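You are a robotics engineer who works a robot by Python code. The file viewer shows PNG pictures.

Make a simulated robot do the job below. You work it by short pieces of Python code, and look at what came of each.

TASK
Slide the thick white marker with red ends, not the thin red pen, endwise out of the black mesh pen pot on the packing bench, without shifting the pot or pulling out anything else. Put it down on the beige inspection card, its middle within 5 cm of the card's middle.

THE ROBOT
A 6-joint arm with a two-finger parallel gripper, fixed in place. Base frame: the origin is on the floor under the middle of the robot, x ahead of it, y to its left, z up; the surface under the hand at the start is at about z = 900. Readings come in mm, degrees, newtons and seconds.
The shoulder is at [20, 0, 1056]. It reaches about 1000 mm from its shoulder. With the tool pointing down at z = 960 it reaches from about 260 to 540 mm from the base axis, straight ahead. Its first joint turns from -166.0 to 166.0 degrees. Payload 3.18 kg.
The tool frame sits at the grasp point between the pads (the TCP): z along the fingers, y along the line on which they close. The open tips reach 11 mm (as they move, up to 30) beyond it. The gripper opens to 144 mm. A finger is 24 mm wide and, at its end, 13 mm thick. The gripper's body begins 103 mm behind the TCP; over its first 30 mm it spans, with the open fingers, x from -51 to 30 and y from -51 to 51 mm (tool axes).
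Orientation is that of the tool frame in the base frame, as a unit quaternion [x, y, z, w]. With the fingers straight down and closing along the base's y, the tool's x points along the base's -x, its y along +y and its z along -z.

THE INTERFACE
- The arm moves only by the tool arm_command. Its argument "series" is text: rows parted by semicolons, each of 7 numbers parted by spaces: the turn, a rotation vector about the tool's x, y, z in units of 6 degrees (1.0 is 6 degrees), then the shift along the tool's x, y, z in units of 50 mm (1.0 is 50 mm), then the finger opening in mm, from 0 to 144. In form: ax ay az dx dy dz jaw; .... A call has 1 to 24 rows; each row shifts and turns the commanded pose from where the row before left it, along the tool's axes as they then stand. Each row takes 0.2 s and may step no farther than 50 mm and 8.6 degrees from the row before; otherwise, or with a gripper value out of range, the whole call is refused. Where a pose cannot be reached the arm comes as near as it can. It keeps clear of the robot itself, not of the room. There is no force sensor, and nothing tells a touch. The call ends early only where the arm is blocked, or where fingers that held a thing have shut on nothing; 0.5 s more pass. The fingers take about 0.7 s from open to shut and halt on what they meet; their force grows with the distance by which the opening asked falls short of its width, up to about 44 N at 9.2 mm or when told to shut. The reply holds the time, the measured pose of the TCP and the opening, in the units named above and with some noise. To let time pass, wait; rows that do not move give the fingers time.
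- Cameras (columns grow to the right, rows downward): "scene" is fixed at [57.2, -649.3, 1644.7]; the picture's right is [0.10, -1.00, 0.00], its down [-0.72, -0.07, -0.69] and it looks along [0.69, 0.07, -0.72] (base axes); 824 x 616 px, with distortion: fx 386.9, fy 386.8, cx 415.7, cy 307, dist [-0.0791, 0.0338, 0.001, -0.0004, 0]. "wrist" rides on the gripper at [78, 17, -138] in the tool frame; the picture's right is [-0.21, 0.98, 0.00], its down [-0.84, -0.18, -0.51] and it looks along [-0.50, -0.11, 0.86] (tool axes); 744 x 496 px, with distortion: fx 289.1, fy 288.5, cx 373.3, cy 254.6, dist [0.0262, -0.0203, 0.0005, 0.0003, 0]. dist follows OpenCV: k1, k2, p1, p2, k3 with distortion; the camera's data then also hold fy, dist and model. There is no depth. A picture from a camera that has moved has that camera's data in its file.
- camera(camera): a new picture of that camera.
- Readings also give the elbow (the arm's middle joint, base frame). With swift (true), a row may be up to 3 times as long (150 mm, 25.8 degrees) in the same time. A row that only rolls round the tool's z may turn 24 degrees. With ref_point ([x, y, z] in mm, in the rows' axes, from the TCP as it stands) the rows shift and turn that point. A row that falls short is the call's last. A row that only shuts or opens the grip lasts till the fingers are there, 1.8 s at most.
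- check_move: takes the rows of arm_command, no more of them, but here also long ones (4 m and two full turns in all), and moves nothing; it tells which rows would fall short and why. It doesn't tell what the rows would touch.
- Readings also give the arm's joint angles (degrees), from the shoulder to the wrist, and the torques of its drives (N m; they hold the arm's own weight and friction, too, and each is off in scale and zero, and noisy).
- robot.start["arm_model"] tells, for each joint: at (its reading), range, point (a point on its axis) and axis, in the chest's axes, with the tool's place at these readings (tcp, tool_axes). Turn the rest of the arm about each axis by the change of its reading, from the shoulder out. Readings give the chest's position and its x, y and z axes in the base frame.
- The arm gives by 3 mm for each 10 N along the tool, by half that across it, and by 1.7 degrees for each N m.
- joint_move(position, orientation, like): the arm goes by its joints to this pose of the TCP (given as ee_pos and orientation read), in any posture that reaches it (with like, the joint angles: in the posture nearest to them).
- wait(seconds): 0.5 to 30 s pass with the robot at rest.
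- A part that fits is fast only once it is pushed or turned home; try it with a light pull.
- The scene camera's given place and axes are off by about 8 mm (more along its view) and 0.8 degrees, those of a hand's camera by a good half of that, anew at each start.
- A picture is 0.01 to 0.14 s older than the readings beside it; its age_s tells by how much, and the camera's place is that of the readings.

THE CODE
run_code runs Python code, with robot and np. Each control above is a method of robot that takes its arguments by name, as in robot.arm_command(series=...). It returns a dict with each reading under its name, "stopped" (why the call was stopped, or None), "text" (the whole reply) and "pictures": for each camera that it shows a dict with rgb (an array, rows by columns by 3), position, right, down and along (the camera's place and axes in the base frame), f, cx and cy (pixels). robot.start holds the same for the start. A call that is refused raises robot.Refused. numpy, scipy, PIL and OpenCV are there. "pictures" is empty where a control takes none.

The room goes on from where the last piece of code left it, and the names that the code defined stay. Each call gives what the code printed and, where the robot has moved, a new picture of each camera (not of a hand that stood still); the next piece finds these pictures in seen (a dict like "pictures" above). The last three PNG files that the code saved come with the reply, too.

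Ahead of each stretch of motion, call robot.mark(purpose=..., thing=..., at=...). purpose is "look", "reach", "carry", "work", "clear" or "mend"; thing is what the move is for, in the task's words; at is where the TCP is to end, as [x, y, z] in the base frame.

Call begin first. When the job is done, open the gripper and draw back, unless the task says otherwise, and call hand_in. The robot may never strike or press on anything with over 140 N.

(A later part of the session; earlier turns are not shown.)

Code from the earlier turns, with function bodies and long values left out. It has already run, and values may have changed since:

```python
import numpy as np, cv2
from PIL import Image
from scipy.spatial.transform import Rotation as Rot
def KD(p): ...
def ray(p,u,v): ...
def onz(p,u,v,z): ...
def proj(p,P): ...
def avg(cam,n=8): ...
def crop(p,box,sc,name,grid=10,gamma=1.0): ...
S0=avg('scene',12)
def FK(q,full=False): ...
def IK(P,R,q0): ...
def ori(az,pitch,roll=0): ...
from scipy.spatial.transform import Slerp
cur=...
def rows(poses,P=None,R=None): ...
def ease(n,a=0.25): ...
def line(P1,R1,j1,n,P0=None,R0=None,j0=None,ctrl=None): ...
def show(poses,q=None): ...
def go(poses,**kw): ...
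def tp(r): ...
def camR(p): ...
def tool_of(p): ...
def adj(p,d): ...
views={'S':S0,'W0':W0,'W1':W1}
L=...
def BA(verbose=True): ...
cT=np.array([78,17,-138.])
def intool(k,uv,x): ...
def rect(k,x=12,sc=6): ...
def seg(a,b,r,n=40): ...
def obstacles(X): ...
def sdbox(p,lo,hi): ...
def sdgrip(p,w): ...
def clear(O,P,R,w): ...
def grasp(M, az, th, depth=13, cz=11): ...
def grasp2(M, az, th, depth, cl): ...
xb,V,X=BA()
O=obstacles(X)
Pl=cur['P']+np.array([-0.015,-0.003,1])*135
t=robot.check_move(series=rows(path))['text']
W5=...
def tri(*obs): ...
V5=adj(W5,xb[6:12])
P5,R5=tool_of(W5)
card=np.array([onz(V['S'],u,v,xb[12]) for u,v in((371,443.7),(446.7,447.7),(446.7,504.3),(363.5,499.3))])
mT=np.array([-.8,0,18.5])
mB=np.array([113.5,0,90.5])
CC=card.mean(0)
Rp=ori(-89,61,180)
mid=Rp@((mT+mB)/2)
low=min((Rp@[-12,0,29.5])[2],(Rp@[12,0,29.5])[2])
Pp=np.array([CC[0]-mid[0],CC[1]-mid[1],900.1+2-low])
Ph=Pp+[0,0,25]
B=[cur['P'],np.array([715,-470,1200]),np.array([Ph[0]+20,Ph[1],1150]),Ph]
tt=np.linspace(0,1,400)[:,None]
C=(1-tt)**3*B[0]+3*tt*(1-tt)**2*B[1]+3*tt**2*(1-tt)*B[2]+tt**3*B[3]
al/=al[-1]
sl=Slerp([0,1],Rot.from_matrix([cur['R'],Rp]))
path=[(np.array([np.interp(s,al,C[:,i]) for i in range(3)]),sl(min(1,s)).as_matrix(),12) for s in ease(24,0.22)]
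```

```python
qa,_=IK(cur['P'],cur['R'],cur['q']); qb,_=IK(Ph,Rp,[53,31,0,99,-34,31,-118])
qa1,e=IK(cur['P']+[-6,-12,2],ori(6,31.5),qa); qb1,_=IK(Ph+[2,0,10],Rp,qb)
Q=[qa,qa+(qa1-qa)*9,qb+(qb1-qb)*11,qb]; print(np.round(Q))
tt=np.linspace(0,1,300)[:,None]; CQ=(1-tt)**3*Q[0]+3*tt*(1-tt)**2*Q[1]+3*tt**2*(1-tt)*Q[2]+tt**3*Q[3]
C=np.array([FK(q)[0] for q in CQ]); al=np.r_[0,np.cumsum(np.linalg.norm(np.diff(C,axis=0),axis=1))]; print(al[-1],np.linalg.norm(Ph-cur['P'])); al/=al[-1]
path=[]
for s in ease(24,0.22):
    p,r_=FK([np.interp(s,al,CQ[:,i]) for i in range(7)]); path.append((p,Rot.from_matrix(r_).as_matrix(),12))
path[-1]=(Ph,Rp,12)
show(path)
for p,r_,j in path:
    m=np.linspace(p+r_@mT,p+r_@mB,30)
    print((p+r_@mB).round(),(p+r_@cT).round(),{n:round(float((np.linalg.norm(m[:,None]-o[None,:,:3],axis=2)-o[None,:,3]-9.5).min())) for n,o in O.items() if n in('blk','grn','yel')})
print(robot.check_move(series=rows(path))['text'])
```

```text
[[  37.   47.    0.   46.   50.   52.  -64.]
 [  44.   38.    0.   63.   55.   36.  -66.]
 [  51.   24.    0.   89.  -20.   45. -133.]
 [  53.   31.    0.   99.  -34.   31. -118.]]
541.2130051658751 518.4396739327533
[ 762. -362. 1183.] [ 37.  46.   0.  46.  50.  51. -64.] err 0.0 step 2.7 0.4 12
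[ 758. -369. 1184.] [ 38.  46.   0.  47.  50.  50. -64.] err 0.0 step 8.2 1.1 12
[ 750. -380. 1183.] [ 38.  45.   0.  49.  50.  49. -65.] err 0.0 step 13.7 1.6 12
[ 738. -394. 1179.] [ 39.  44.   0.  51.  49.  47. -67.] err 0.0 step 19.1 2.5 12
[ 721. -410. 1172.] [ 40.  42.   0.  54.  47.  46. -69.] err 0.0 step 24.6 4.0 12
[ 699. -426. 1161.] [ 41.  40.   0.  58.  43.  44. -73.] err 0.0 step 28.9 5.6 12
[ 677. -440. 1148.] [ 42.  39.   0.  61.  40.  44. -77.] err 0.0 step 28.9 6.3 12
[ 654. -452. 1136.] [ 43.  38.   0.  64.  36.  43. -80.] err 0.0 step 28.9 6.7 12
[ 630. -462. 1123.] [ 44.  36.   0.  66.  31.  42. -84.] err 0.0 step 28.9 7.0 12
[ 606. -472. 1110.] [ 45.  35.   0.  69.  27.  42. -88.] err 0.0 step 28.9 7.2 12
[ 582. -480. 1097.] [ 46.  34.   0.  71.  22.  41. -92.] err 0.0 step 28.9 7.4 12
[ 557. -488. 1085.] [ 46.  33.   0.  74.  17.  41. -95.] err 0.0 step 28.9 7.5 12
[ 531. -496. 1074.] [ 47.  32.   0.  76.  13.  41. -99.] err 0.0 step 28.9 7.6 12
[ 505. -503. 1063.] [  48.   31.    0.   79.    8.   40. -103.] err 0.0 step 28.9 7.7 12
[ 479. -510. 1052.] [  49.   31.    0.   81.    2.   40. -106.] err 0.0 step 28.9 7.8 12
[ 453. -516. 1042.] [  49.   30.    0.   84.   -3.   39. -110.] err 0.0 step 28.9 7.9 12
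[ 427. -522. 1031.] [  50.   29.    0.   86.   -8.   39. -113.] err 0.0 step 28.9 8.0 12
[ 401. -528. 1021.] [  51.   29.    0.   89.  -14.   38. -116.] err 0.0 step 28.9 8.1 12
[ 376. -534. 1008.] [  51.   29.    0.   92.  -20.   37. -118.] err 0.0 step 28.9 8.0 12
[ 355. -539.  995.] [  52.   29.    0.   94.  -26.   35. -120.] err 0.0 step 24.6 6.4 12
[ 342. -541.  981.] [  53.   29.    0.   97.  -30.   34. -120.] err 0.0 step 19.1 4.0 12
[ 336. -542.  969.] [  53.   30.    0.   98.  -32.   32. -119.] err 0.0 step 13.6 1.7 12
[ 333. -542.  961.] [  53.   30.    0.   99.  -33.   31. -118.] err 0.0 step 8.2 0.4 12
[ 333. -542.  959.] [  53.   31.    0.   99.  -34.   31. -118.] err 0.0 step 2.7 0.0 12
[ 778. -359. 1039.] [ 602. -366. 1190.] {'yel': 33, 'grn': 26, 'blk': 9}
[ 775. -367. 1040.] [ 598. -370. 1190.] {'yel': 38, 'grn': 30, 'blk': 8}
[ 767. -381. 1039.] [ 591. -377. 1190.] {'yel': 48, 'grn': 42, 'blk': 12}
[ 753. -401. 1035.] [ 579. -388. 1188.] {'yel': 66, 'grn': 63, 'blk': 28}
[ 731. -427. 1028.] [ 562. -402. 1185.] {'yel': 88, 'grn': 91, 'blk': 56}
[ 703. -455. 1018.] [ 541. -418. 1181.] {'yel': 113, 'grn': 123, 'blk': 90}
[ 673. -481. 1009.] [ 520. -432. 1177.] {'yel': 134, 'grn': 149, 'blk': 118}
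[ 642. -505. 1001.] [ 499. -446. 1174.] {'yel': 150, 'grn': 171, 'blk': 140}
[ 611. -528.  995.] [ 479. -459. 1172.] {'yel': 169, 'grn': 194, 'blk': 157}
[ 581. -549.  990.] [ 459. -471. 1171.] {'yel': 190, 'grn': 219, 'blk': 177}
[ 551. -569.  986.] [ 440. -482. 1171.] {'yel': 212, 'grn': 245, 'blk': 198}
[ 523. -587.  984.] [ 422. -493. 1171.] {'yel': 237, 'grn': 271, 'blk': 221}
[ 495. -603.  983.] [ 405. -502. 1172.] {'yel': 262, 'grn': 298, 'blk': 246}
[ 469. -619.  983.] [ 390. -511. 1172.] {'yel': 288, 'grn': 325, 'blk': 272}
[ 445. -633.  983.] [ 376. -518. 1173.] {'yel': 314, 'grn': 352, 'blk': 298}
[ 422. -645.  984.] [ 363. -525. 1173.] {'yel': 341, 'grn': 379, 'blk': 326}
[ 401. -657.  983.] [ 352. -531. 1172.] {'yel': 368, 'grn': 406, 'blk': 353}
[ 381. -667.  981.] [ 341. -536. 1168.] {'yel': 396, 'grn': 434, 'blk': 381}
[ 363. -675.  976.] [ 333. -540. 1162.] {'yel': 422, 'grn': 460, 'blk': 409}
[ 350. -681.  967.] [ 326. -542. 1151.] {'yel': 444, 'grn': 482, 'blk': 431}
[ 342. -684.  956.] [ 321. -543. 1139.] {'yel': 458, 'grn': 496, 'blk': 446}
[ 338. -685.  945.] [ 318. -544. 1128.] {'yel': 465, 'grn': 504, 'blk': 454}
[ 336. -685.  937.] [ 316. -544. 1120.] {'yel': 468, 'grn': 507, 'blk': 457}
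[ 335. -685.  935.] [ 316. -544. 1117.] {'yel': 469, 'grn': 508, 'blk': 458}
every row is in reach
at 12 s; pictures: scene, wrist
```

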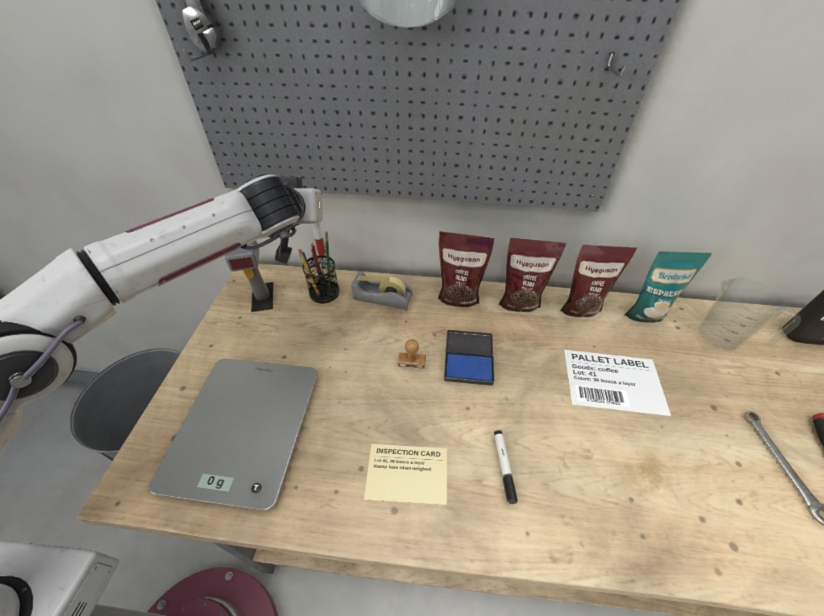

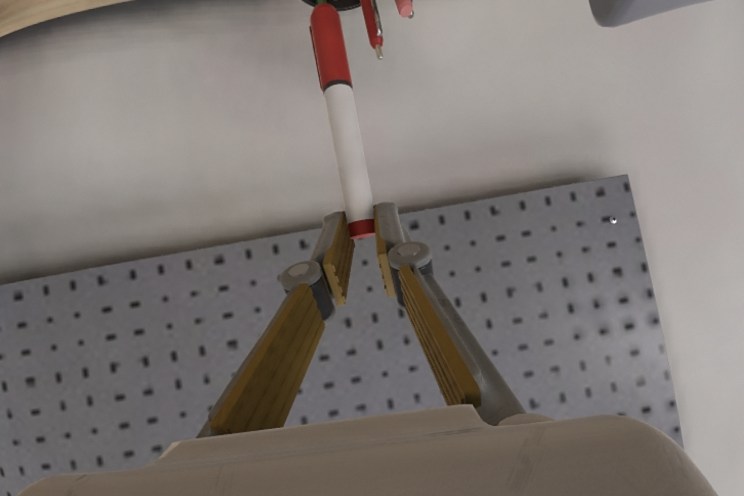

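```python
path2=[(p+[0,0,30*np.sin(np.pi*s)*(1.3-0.9*s)],r_,j) for (p,r_,j),s in zip(path,ease(24,0.22))]
t=robot.check_move(series=rows(path2))['text']; print(t)
q=cur['q']; mx=0
for p,r_,j in path2: q,e=IK(p,r_,q); mx=max(mx,q[5])
print(mx)
if 'every row' in t and mx<54:
    robot.mark(purpose='carry',thing='thick white marker with red ends',at=Pp.round().tolist())
    r=go(path2)
    W6=avg('wrist',8); S6=avg('scene',8)
    V6=adj(W6,xb[6:12]); P6,R6=tool_of(W6); print(P6-cur['P'])
    print(proj(V6,card)); print(proj(V['S'],[P6+R6@mT,P6+R6@mB]))
    crop(W6,(220,0,500,300),4,'a.png',gamma=.9)
    crop(S6,(340,410,470,520),8,'b.png',gamma=.9)
```

```text
every row is in reach
51.40297405010294
t: 16.8
ee_pos: [332.5, -542.7, 957.8]
orientation: [0.691, -0.679, 0.176, 0.175]
gripper_width: 16.8
joint angles: [53.1, 30.8, 0.0, 98.5, -33.4, 31.2, -118.3]
joint torques: [0.04, -20.71, 1.99, -8.63, -0.72, -0.38, 0.31]
elbow: [161.0, -188.9, 1373.2]
joints allow a turn about the tool's z of: [290.0, -50.0]
chest position: [-0.2, -0.1, 1055.6]
chest axes: [[1.0, 0.0, 0.0], [0.0, 1.0, 0.0], [0.0, 0.0, 1.0]]
stopped None
err [-0.2 -0.5 -0.9] [-0.16 -0.26 -0.05]
[ 0.34038566 -0.74311791 -4.11133544]
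[[305.05163928 260.699973  ]
 [258.68755152  57.731875  ]
 [403.88709633  14.15846116]
 [449.84775805 228.94609516]]
[[369.90776245 461.36689907]
 [444.56238183 469.73596453]]
at 17 s; pictures: scene, wrist, a.png, b.png
```

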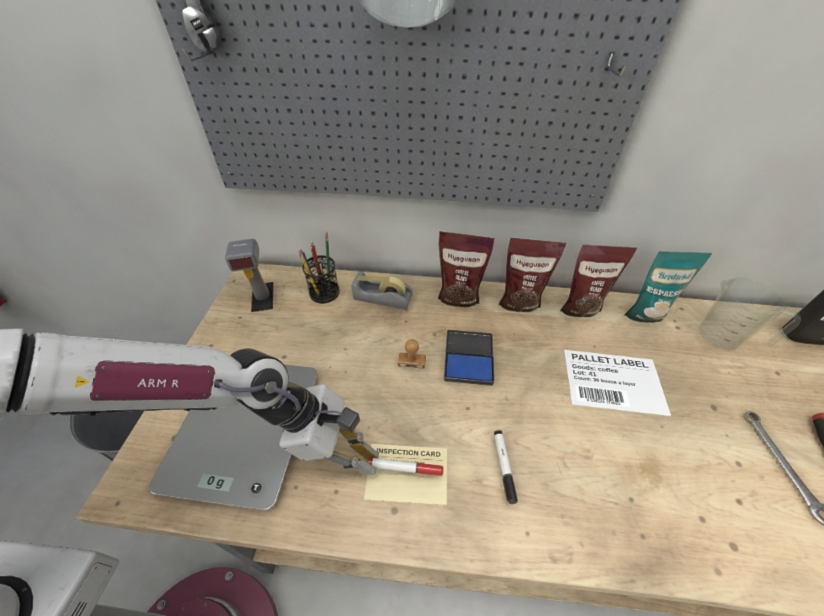

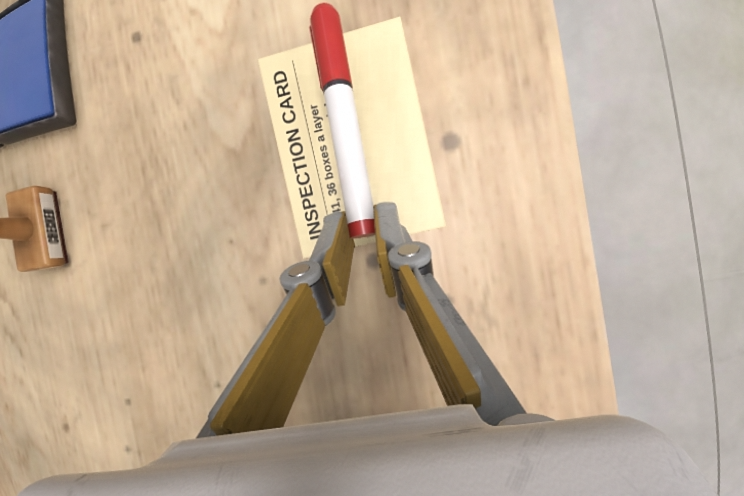

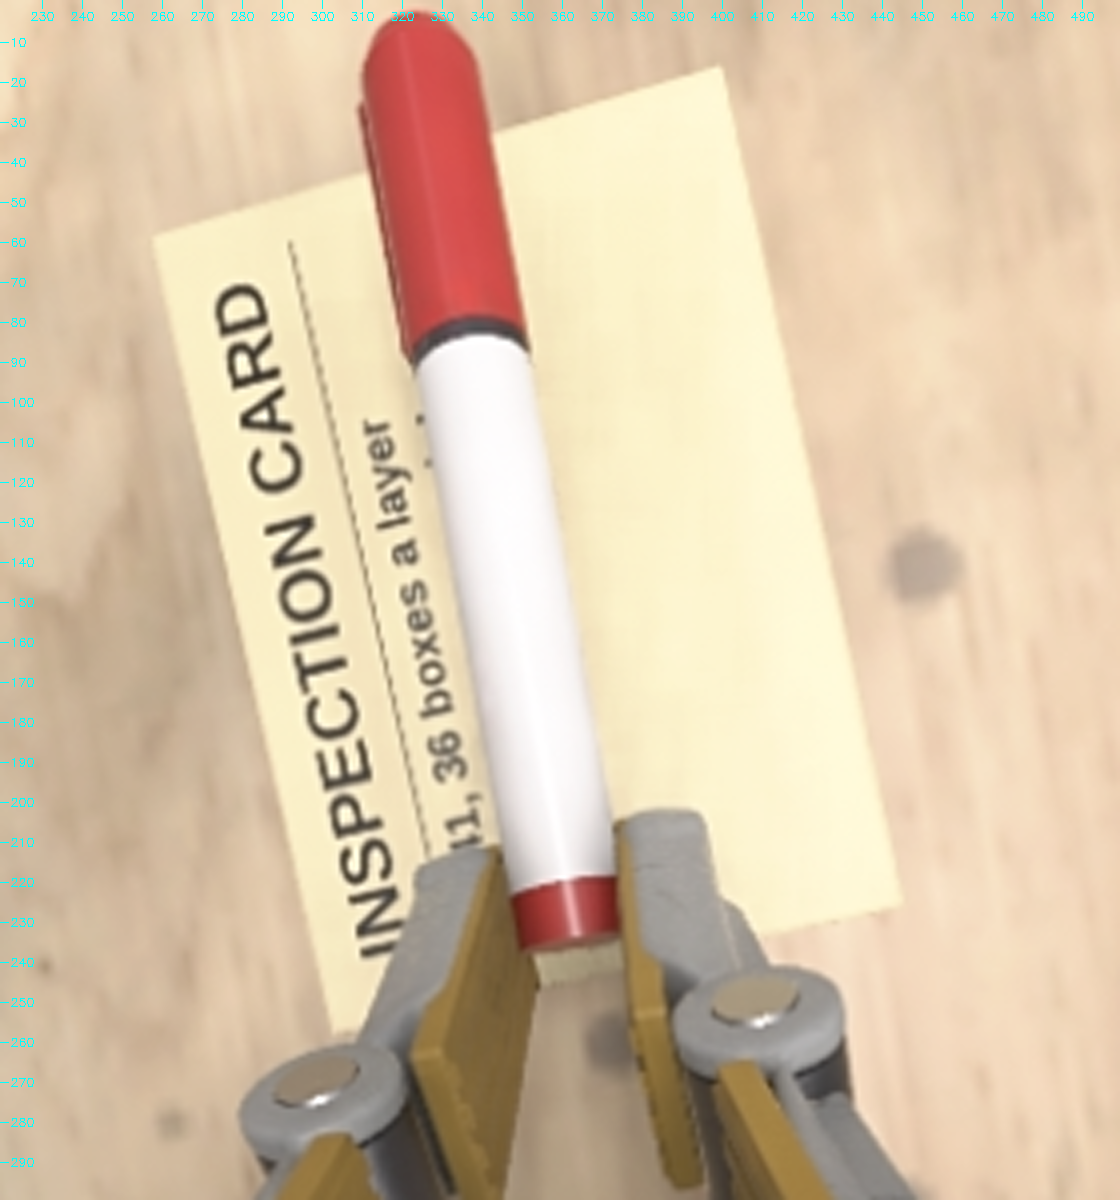

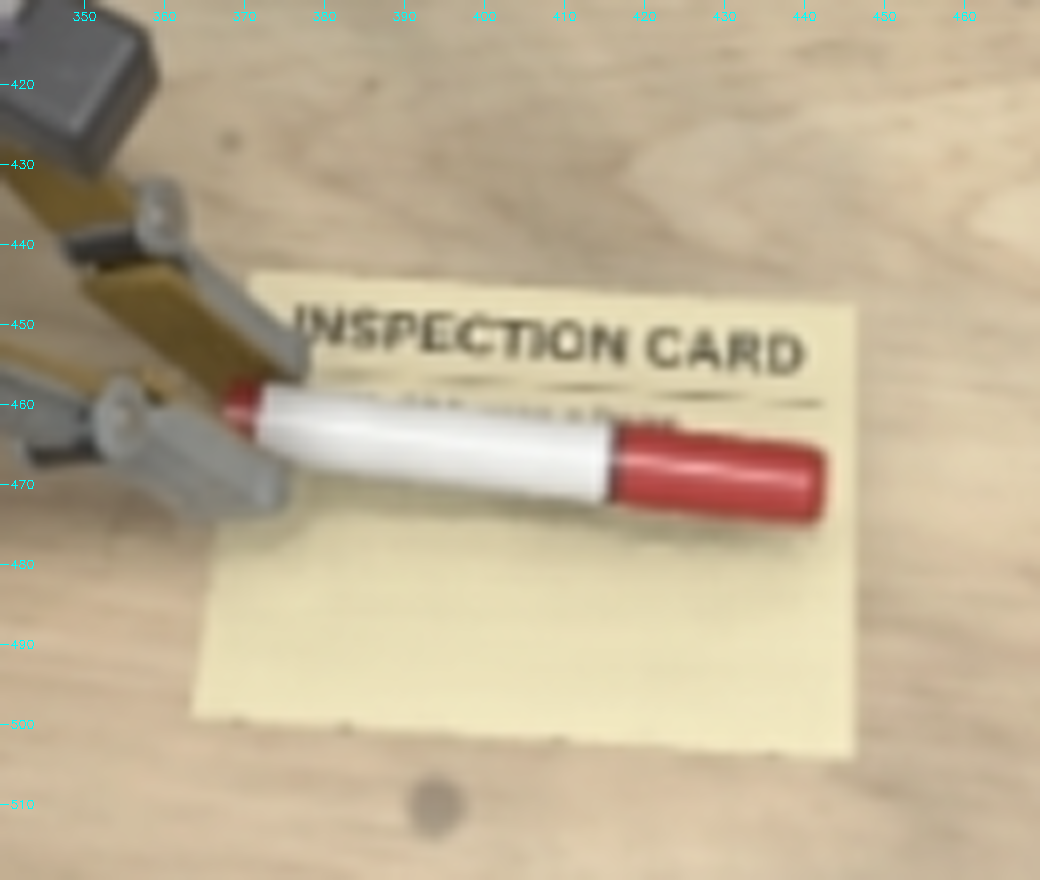

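```python
uv=np.array([(302.5,258),(257.5,58.7),(399.7,16),(445.2,225.2)])
print(W6['position'],seen['wrist']['position'],np.array(r['ee_pos'])+cur['R']@cT)
rr=robot.camera(camera='wrist'); print(rr['text'])
print(FK(r['joint angles'])[0])
for z in (894,896,898,900):
    c=np.array([onz(V6,u,v,z) for u,v in uv]); print(z,np.linalg.norm(c-np.roll(c,1,0),axis=1).round(1),c.mean(0).round(1),'TCP height',(P6[2]-z).round(1))
# full fit with the card and the held marker
views['W6']=dict(W6); views['W6']['position']=np.array(r['ee_pos'])+R6@cT
for i,s_ in enumerate(((370.7,443.3),(446.7,447.6),(446.5,504.3),(363.2,499.2))): L['c%d'%i]=(1,dict(W6=tuple(uv[i]),S=s_))
L['k7']=(1,dict(W6=(450.5,141),S=(394,510.2))); L['k8']=(1,dict(W6=(262,280.5),S=(368.2,427)))
L['hcap']=(0,dict(W6=(337.3,89.3),S=(415.3,467.4))); L['hend']=(0,dict(W6=(361.3,221),S=(371.8,461.6)))
xb2,V2,X2=BA(False); print(xb2[:16].round(2)); print({k:X2[k].round(1) for k in ('c0','c1','c2','c3','hcap','hend')})
```

```text
[ 316.9 -545.2 1113.2] [ 316.9 -545.2 1113.2] [ 315.52556719 -544.31309995 1116.31266996]
taken
[ 332.94851645 -543.1446578   957.68463827]
894 [106.4 149.6 106.  149.1] [ 336.7 -621.4  894. ] TCP height 60.6
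896 [105.4 148.2 105.  147.7] [ 336.5 -620.6  896. ] TCP height 58.6
898 [104.3 146.8 104.  146.3] [ 336.3 -619.8  898. ] TCP height 56.6
900 [103.3 145.3 103.  144.8] [ 336.1 -619.1  900. ] TCP height 54.6
[ 10.76   0.41  21.91  -0.22  -0.02  -0.69   4.86   2.92  10.04   0.3    0.23   0.12 899.96  11.66   9.5   28.03]
{'c0': array([ 384.5, -543.3,  900. ]), 'c1': array([ 391.7, -690.8,  899.9]), 'c2': array([ 287.2, -696.2,  899.9]), 'c3': array([ 279.7, -549. ,  900. ]), 'hcap': array([ 333.6, -636. ,  937.2]), 'hend': array([ 332. , -557.9,  944.2])}
at 17 s; pictures: none, as the robot has not moved
```

```python
path=line(cur['P']+[0.5,-0.5,-24.8],cur['R'],12,5)
r=go(path)
robot.mark(purpose='clear',thing='thick white marker with red ends',at=(cur['P']+[0,50,110]).round().tolist())
r=go([(cur['P'],cur['R'],20),(cur['P'],cur['R'],36)])
W7=avg('wrist',4); S7=avg('scene',6)
crop(S7,(340,410,470,520),8,'b.png',gamma=.9)
```

```text
t: 18.2
ee_pos: [333.4, -542.6, 933.4]
orientation: [0.692, -0.678, 0.178, 0.176]
gripper_width: 16.8
joint angles: [53.1, 32.8, 0.0, 99.9, -37.0, 28.3, -114.2]
joint torques: [0.26, -20.61, 1.99, -8.09, -0.63, -0.2, 0.29]
elbow: [166.2, -195.9, 1364.0]
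joints allow a turn about the tool's z of: [280.0, -60.0]
chest position: [-0.2, -0.1, 1055.6]
chest axes: [[1.0, 0.0, 0.0], [0.0, 1.0, 0.0], [0.0, 0.0, 1.0]]
stopped None
err [ 0.2  0.1 -0.5] [-0.04 -0.03 -0.18]
t: 19.2
ee_pos: [333.4, -542.6, 933.3]
orientation: [0.692, -0.678, 0.178, 0.176]
gripper_width: 36.0
joint angles: [53.1, 32.8, 0.0, 99.9, -37.0, 28.4, -114.2]
joint torques: [0.4, -21.08, 2.02, -8.69, -0.55, -0.21, 0.21]
elbow: [166.2, -195.9, 1364.0]
joints allow a turn about the tool's z of: [280.0, -60.0]
chest position: [-0.2, -0.1, 1055.6]
chest axes: [[1.0, 0.0, 0.0], [0.0, 1.0, 0.0], [0.0, 0.0, 1.0]]
stopped None
err [ 0.2  0.1 -0.6] [-0.04 -0.03 -0.18]
at 19 s; pictures: scene, wrist, b.png
```

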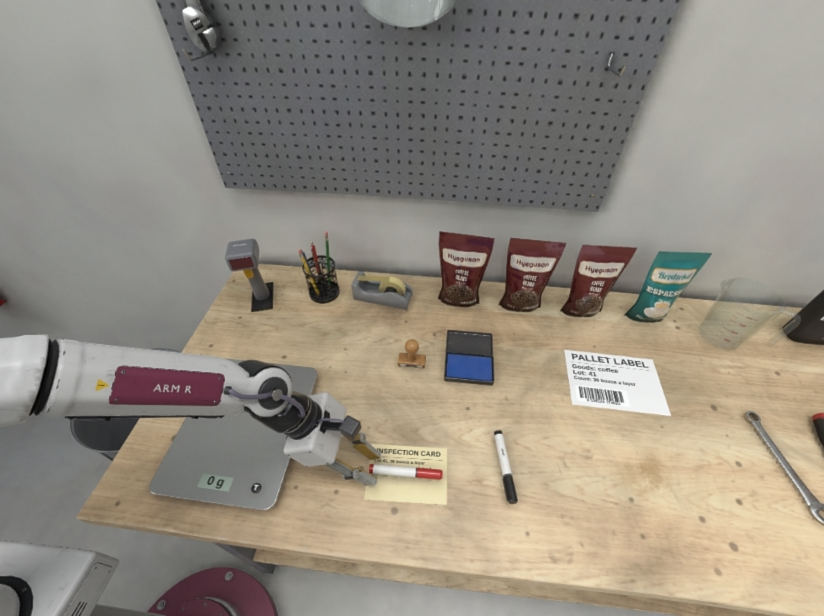

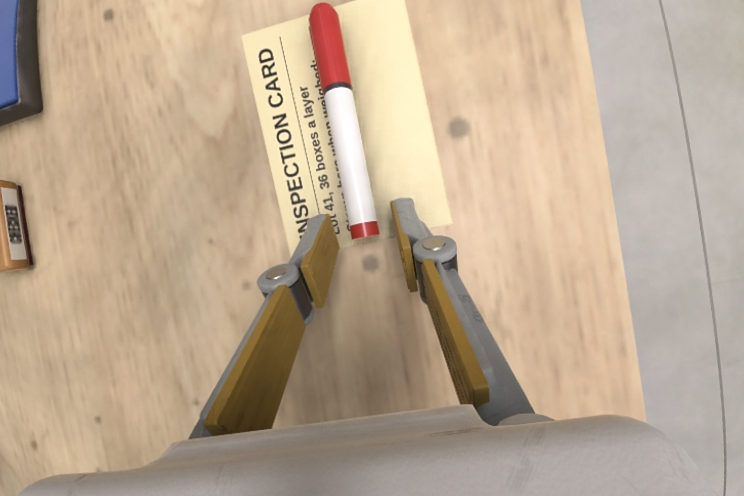

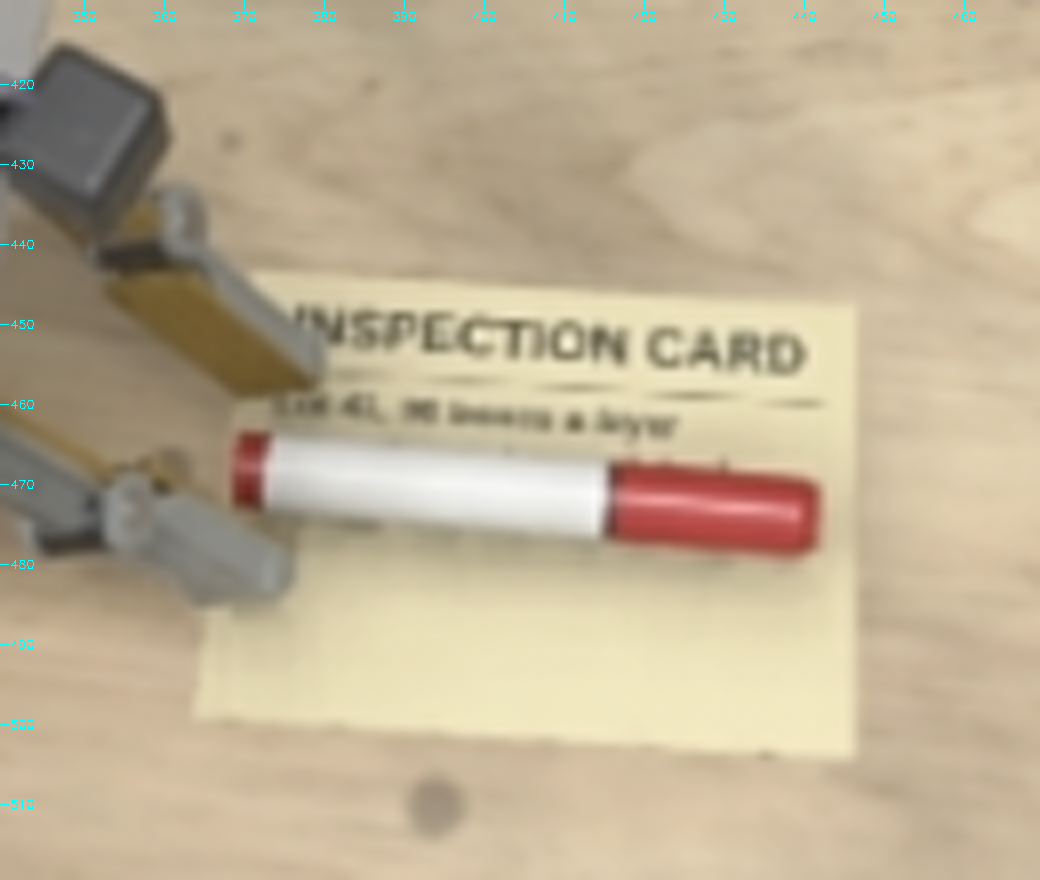

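```python
path=line(cur['P']+[0,50,110],cur['R'],90,6)
t=robot.check_move(series=rows(path))['text']; print(t)
if 'every row' in t:
    r=go(path)
S8=avg('scene',10)
a=np.hstack([crop(S0,(285,220,360,315),8,None,gamma=.8),crop(S8,(285,220,360,315),8,None,gamma=.8)]); Image.fromarray(a).save('a.png')
crop(S8,(340,410,470,520),8,'b.png',gamma=.9)
def ends(S):
    a=S['rgb'][440:510,355:455].astype(int); m=(a[...,0]-a[...,1]>60)&(a[...,1]-a[...,2]<20); v,u=np.nonzero(m)
    return [onz(V['S'],uu+355,v[abs(u-uu)<3].mean()+440,909) for uu in (u.min(),u.max())]
for S in (S7,S8):
    e=ends(S); print(np.round(e,1),'off centre',(np.mean(e,0)-CC).round(1))
```

```text
every row is in reach
t: 21.0
ee_pos: [333.5, -493.3, 1044.1]
orientation: [0.691, -0.677, 0.178, 0.177]
gripper_width: 90.2
joint angles: [49.5, 19.9, 0.0, 100.4, -28.5, 40.1, -121.8]
joint torques: [-0.06, -18.05, 2.0, -9.16, -0.76, -0.23, 0.27]
elbow: [129.9, -128.0, 1411.5]
joints allow a turn about the tool's z of: [290.0, -50.0]
chest position: [-0.2, -0.1, 1055.6]
chest axes: [[1.0, 0.0, 0.0], [0.0, 1.0, 0.0], [0.0, 0.0, 1.0]]
stopped None
err [ 0.3 -0.6  0.2] [-0.12  0.09 -0.2 ]
[[ 332.1 -549.3  909. ]
 [ 334.7 -680.9  909. ]] off centre [-0.6  2.9  8.9]
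[[ 330.4 -547.7  909. ]
 [ 334.7 -680.9  909. ]] off centre [-1.5  3.6  8.9]
at 21 s; pictures: scene, wrist, a.png, b.png
```

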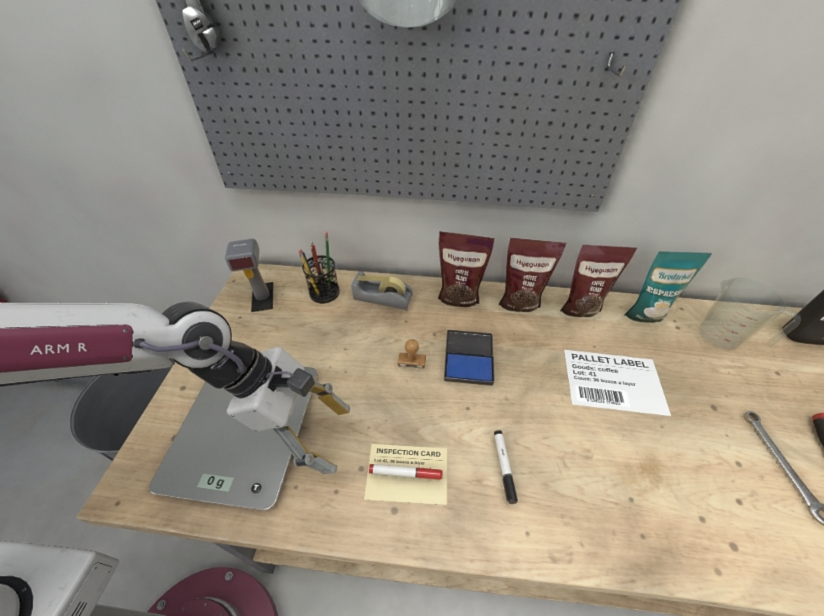

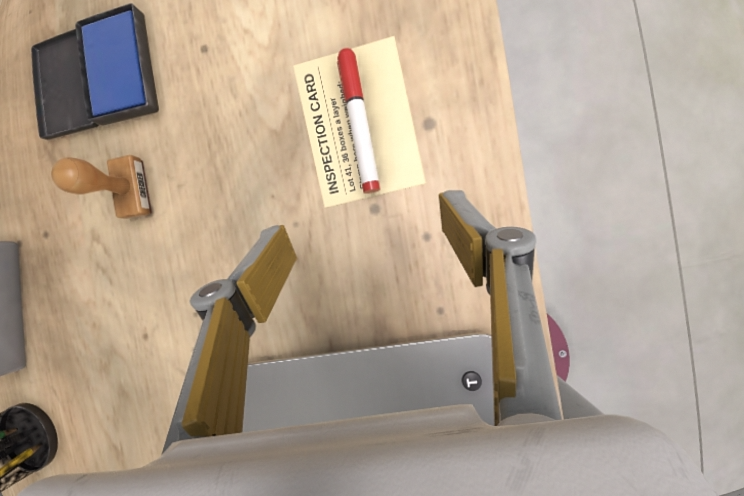

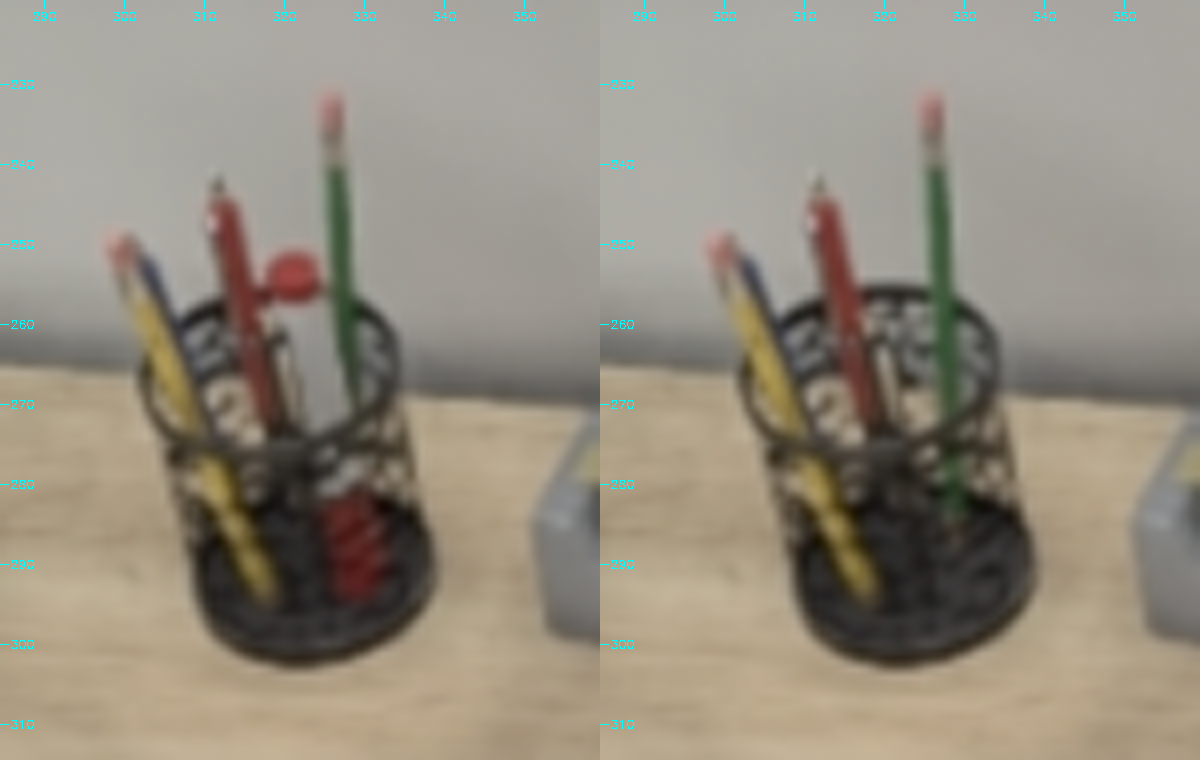

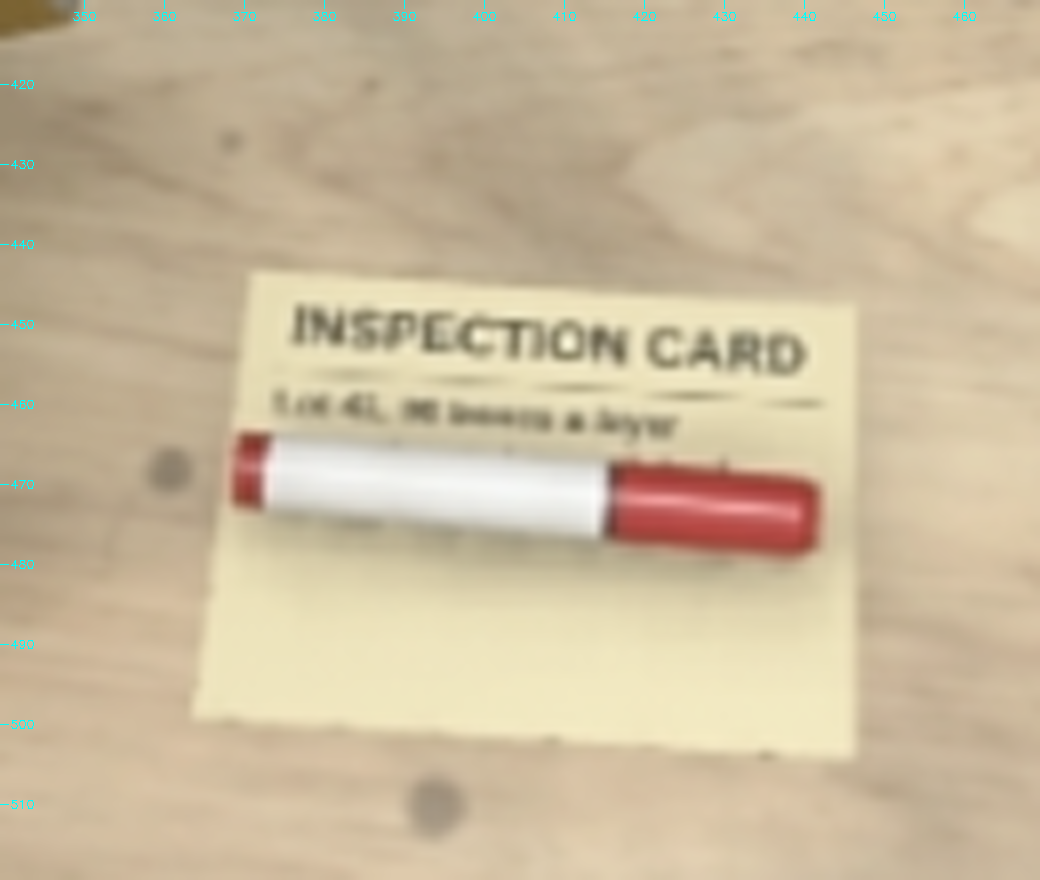

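Request:
hand_in()

```text
Handed in.
```

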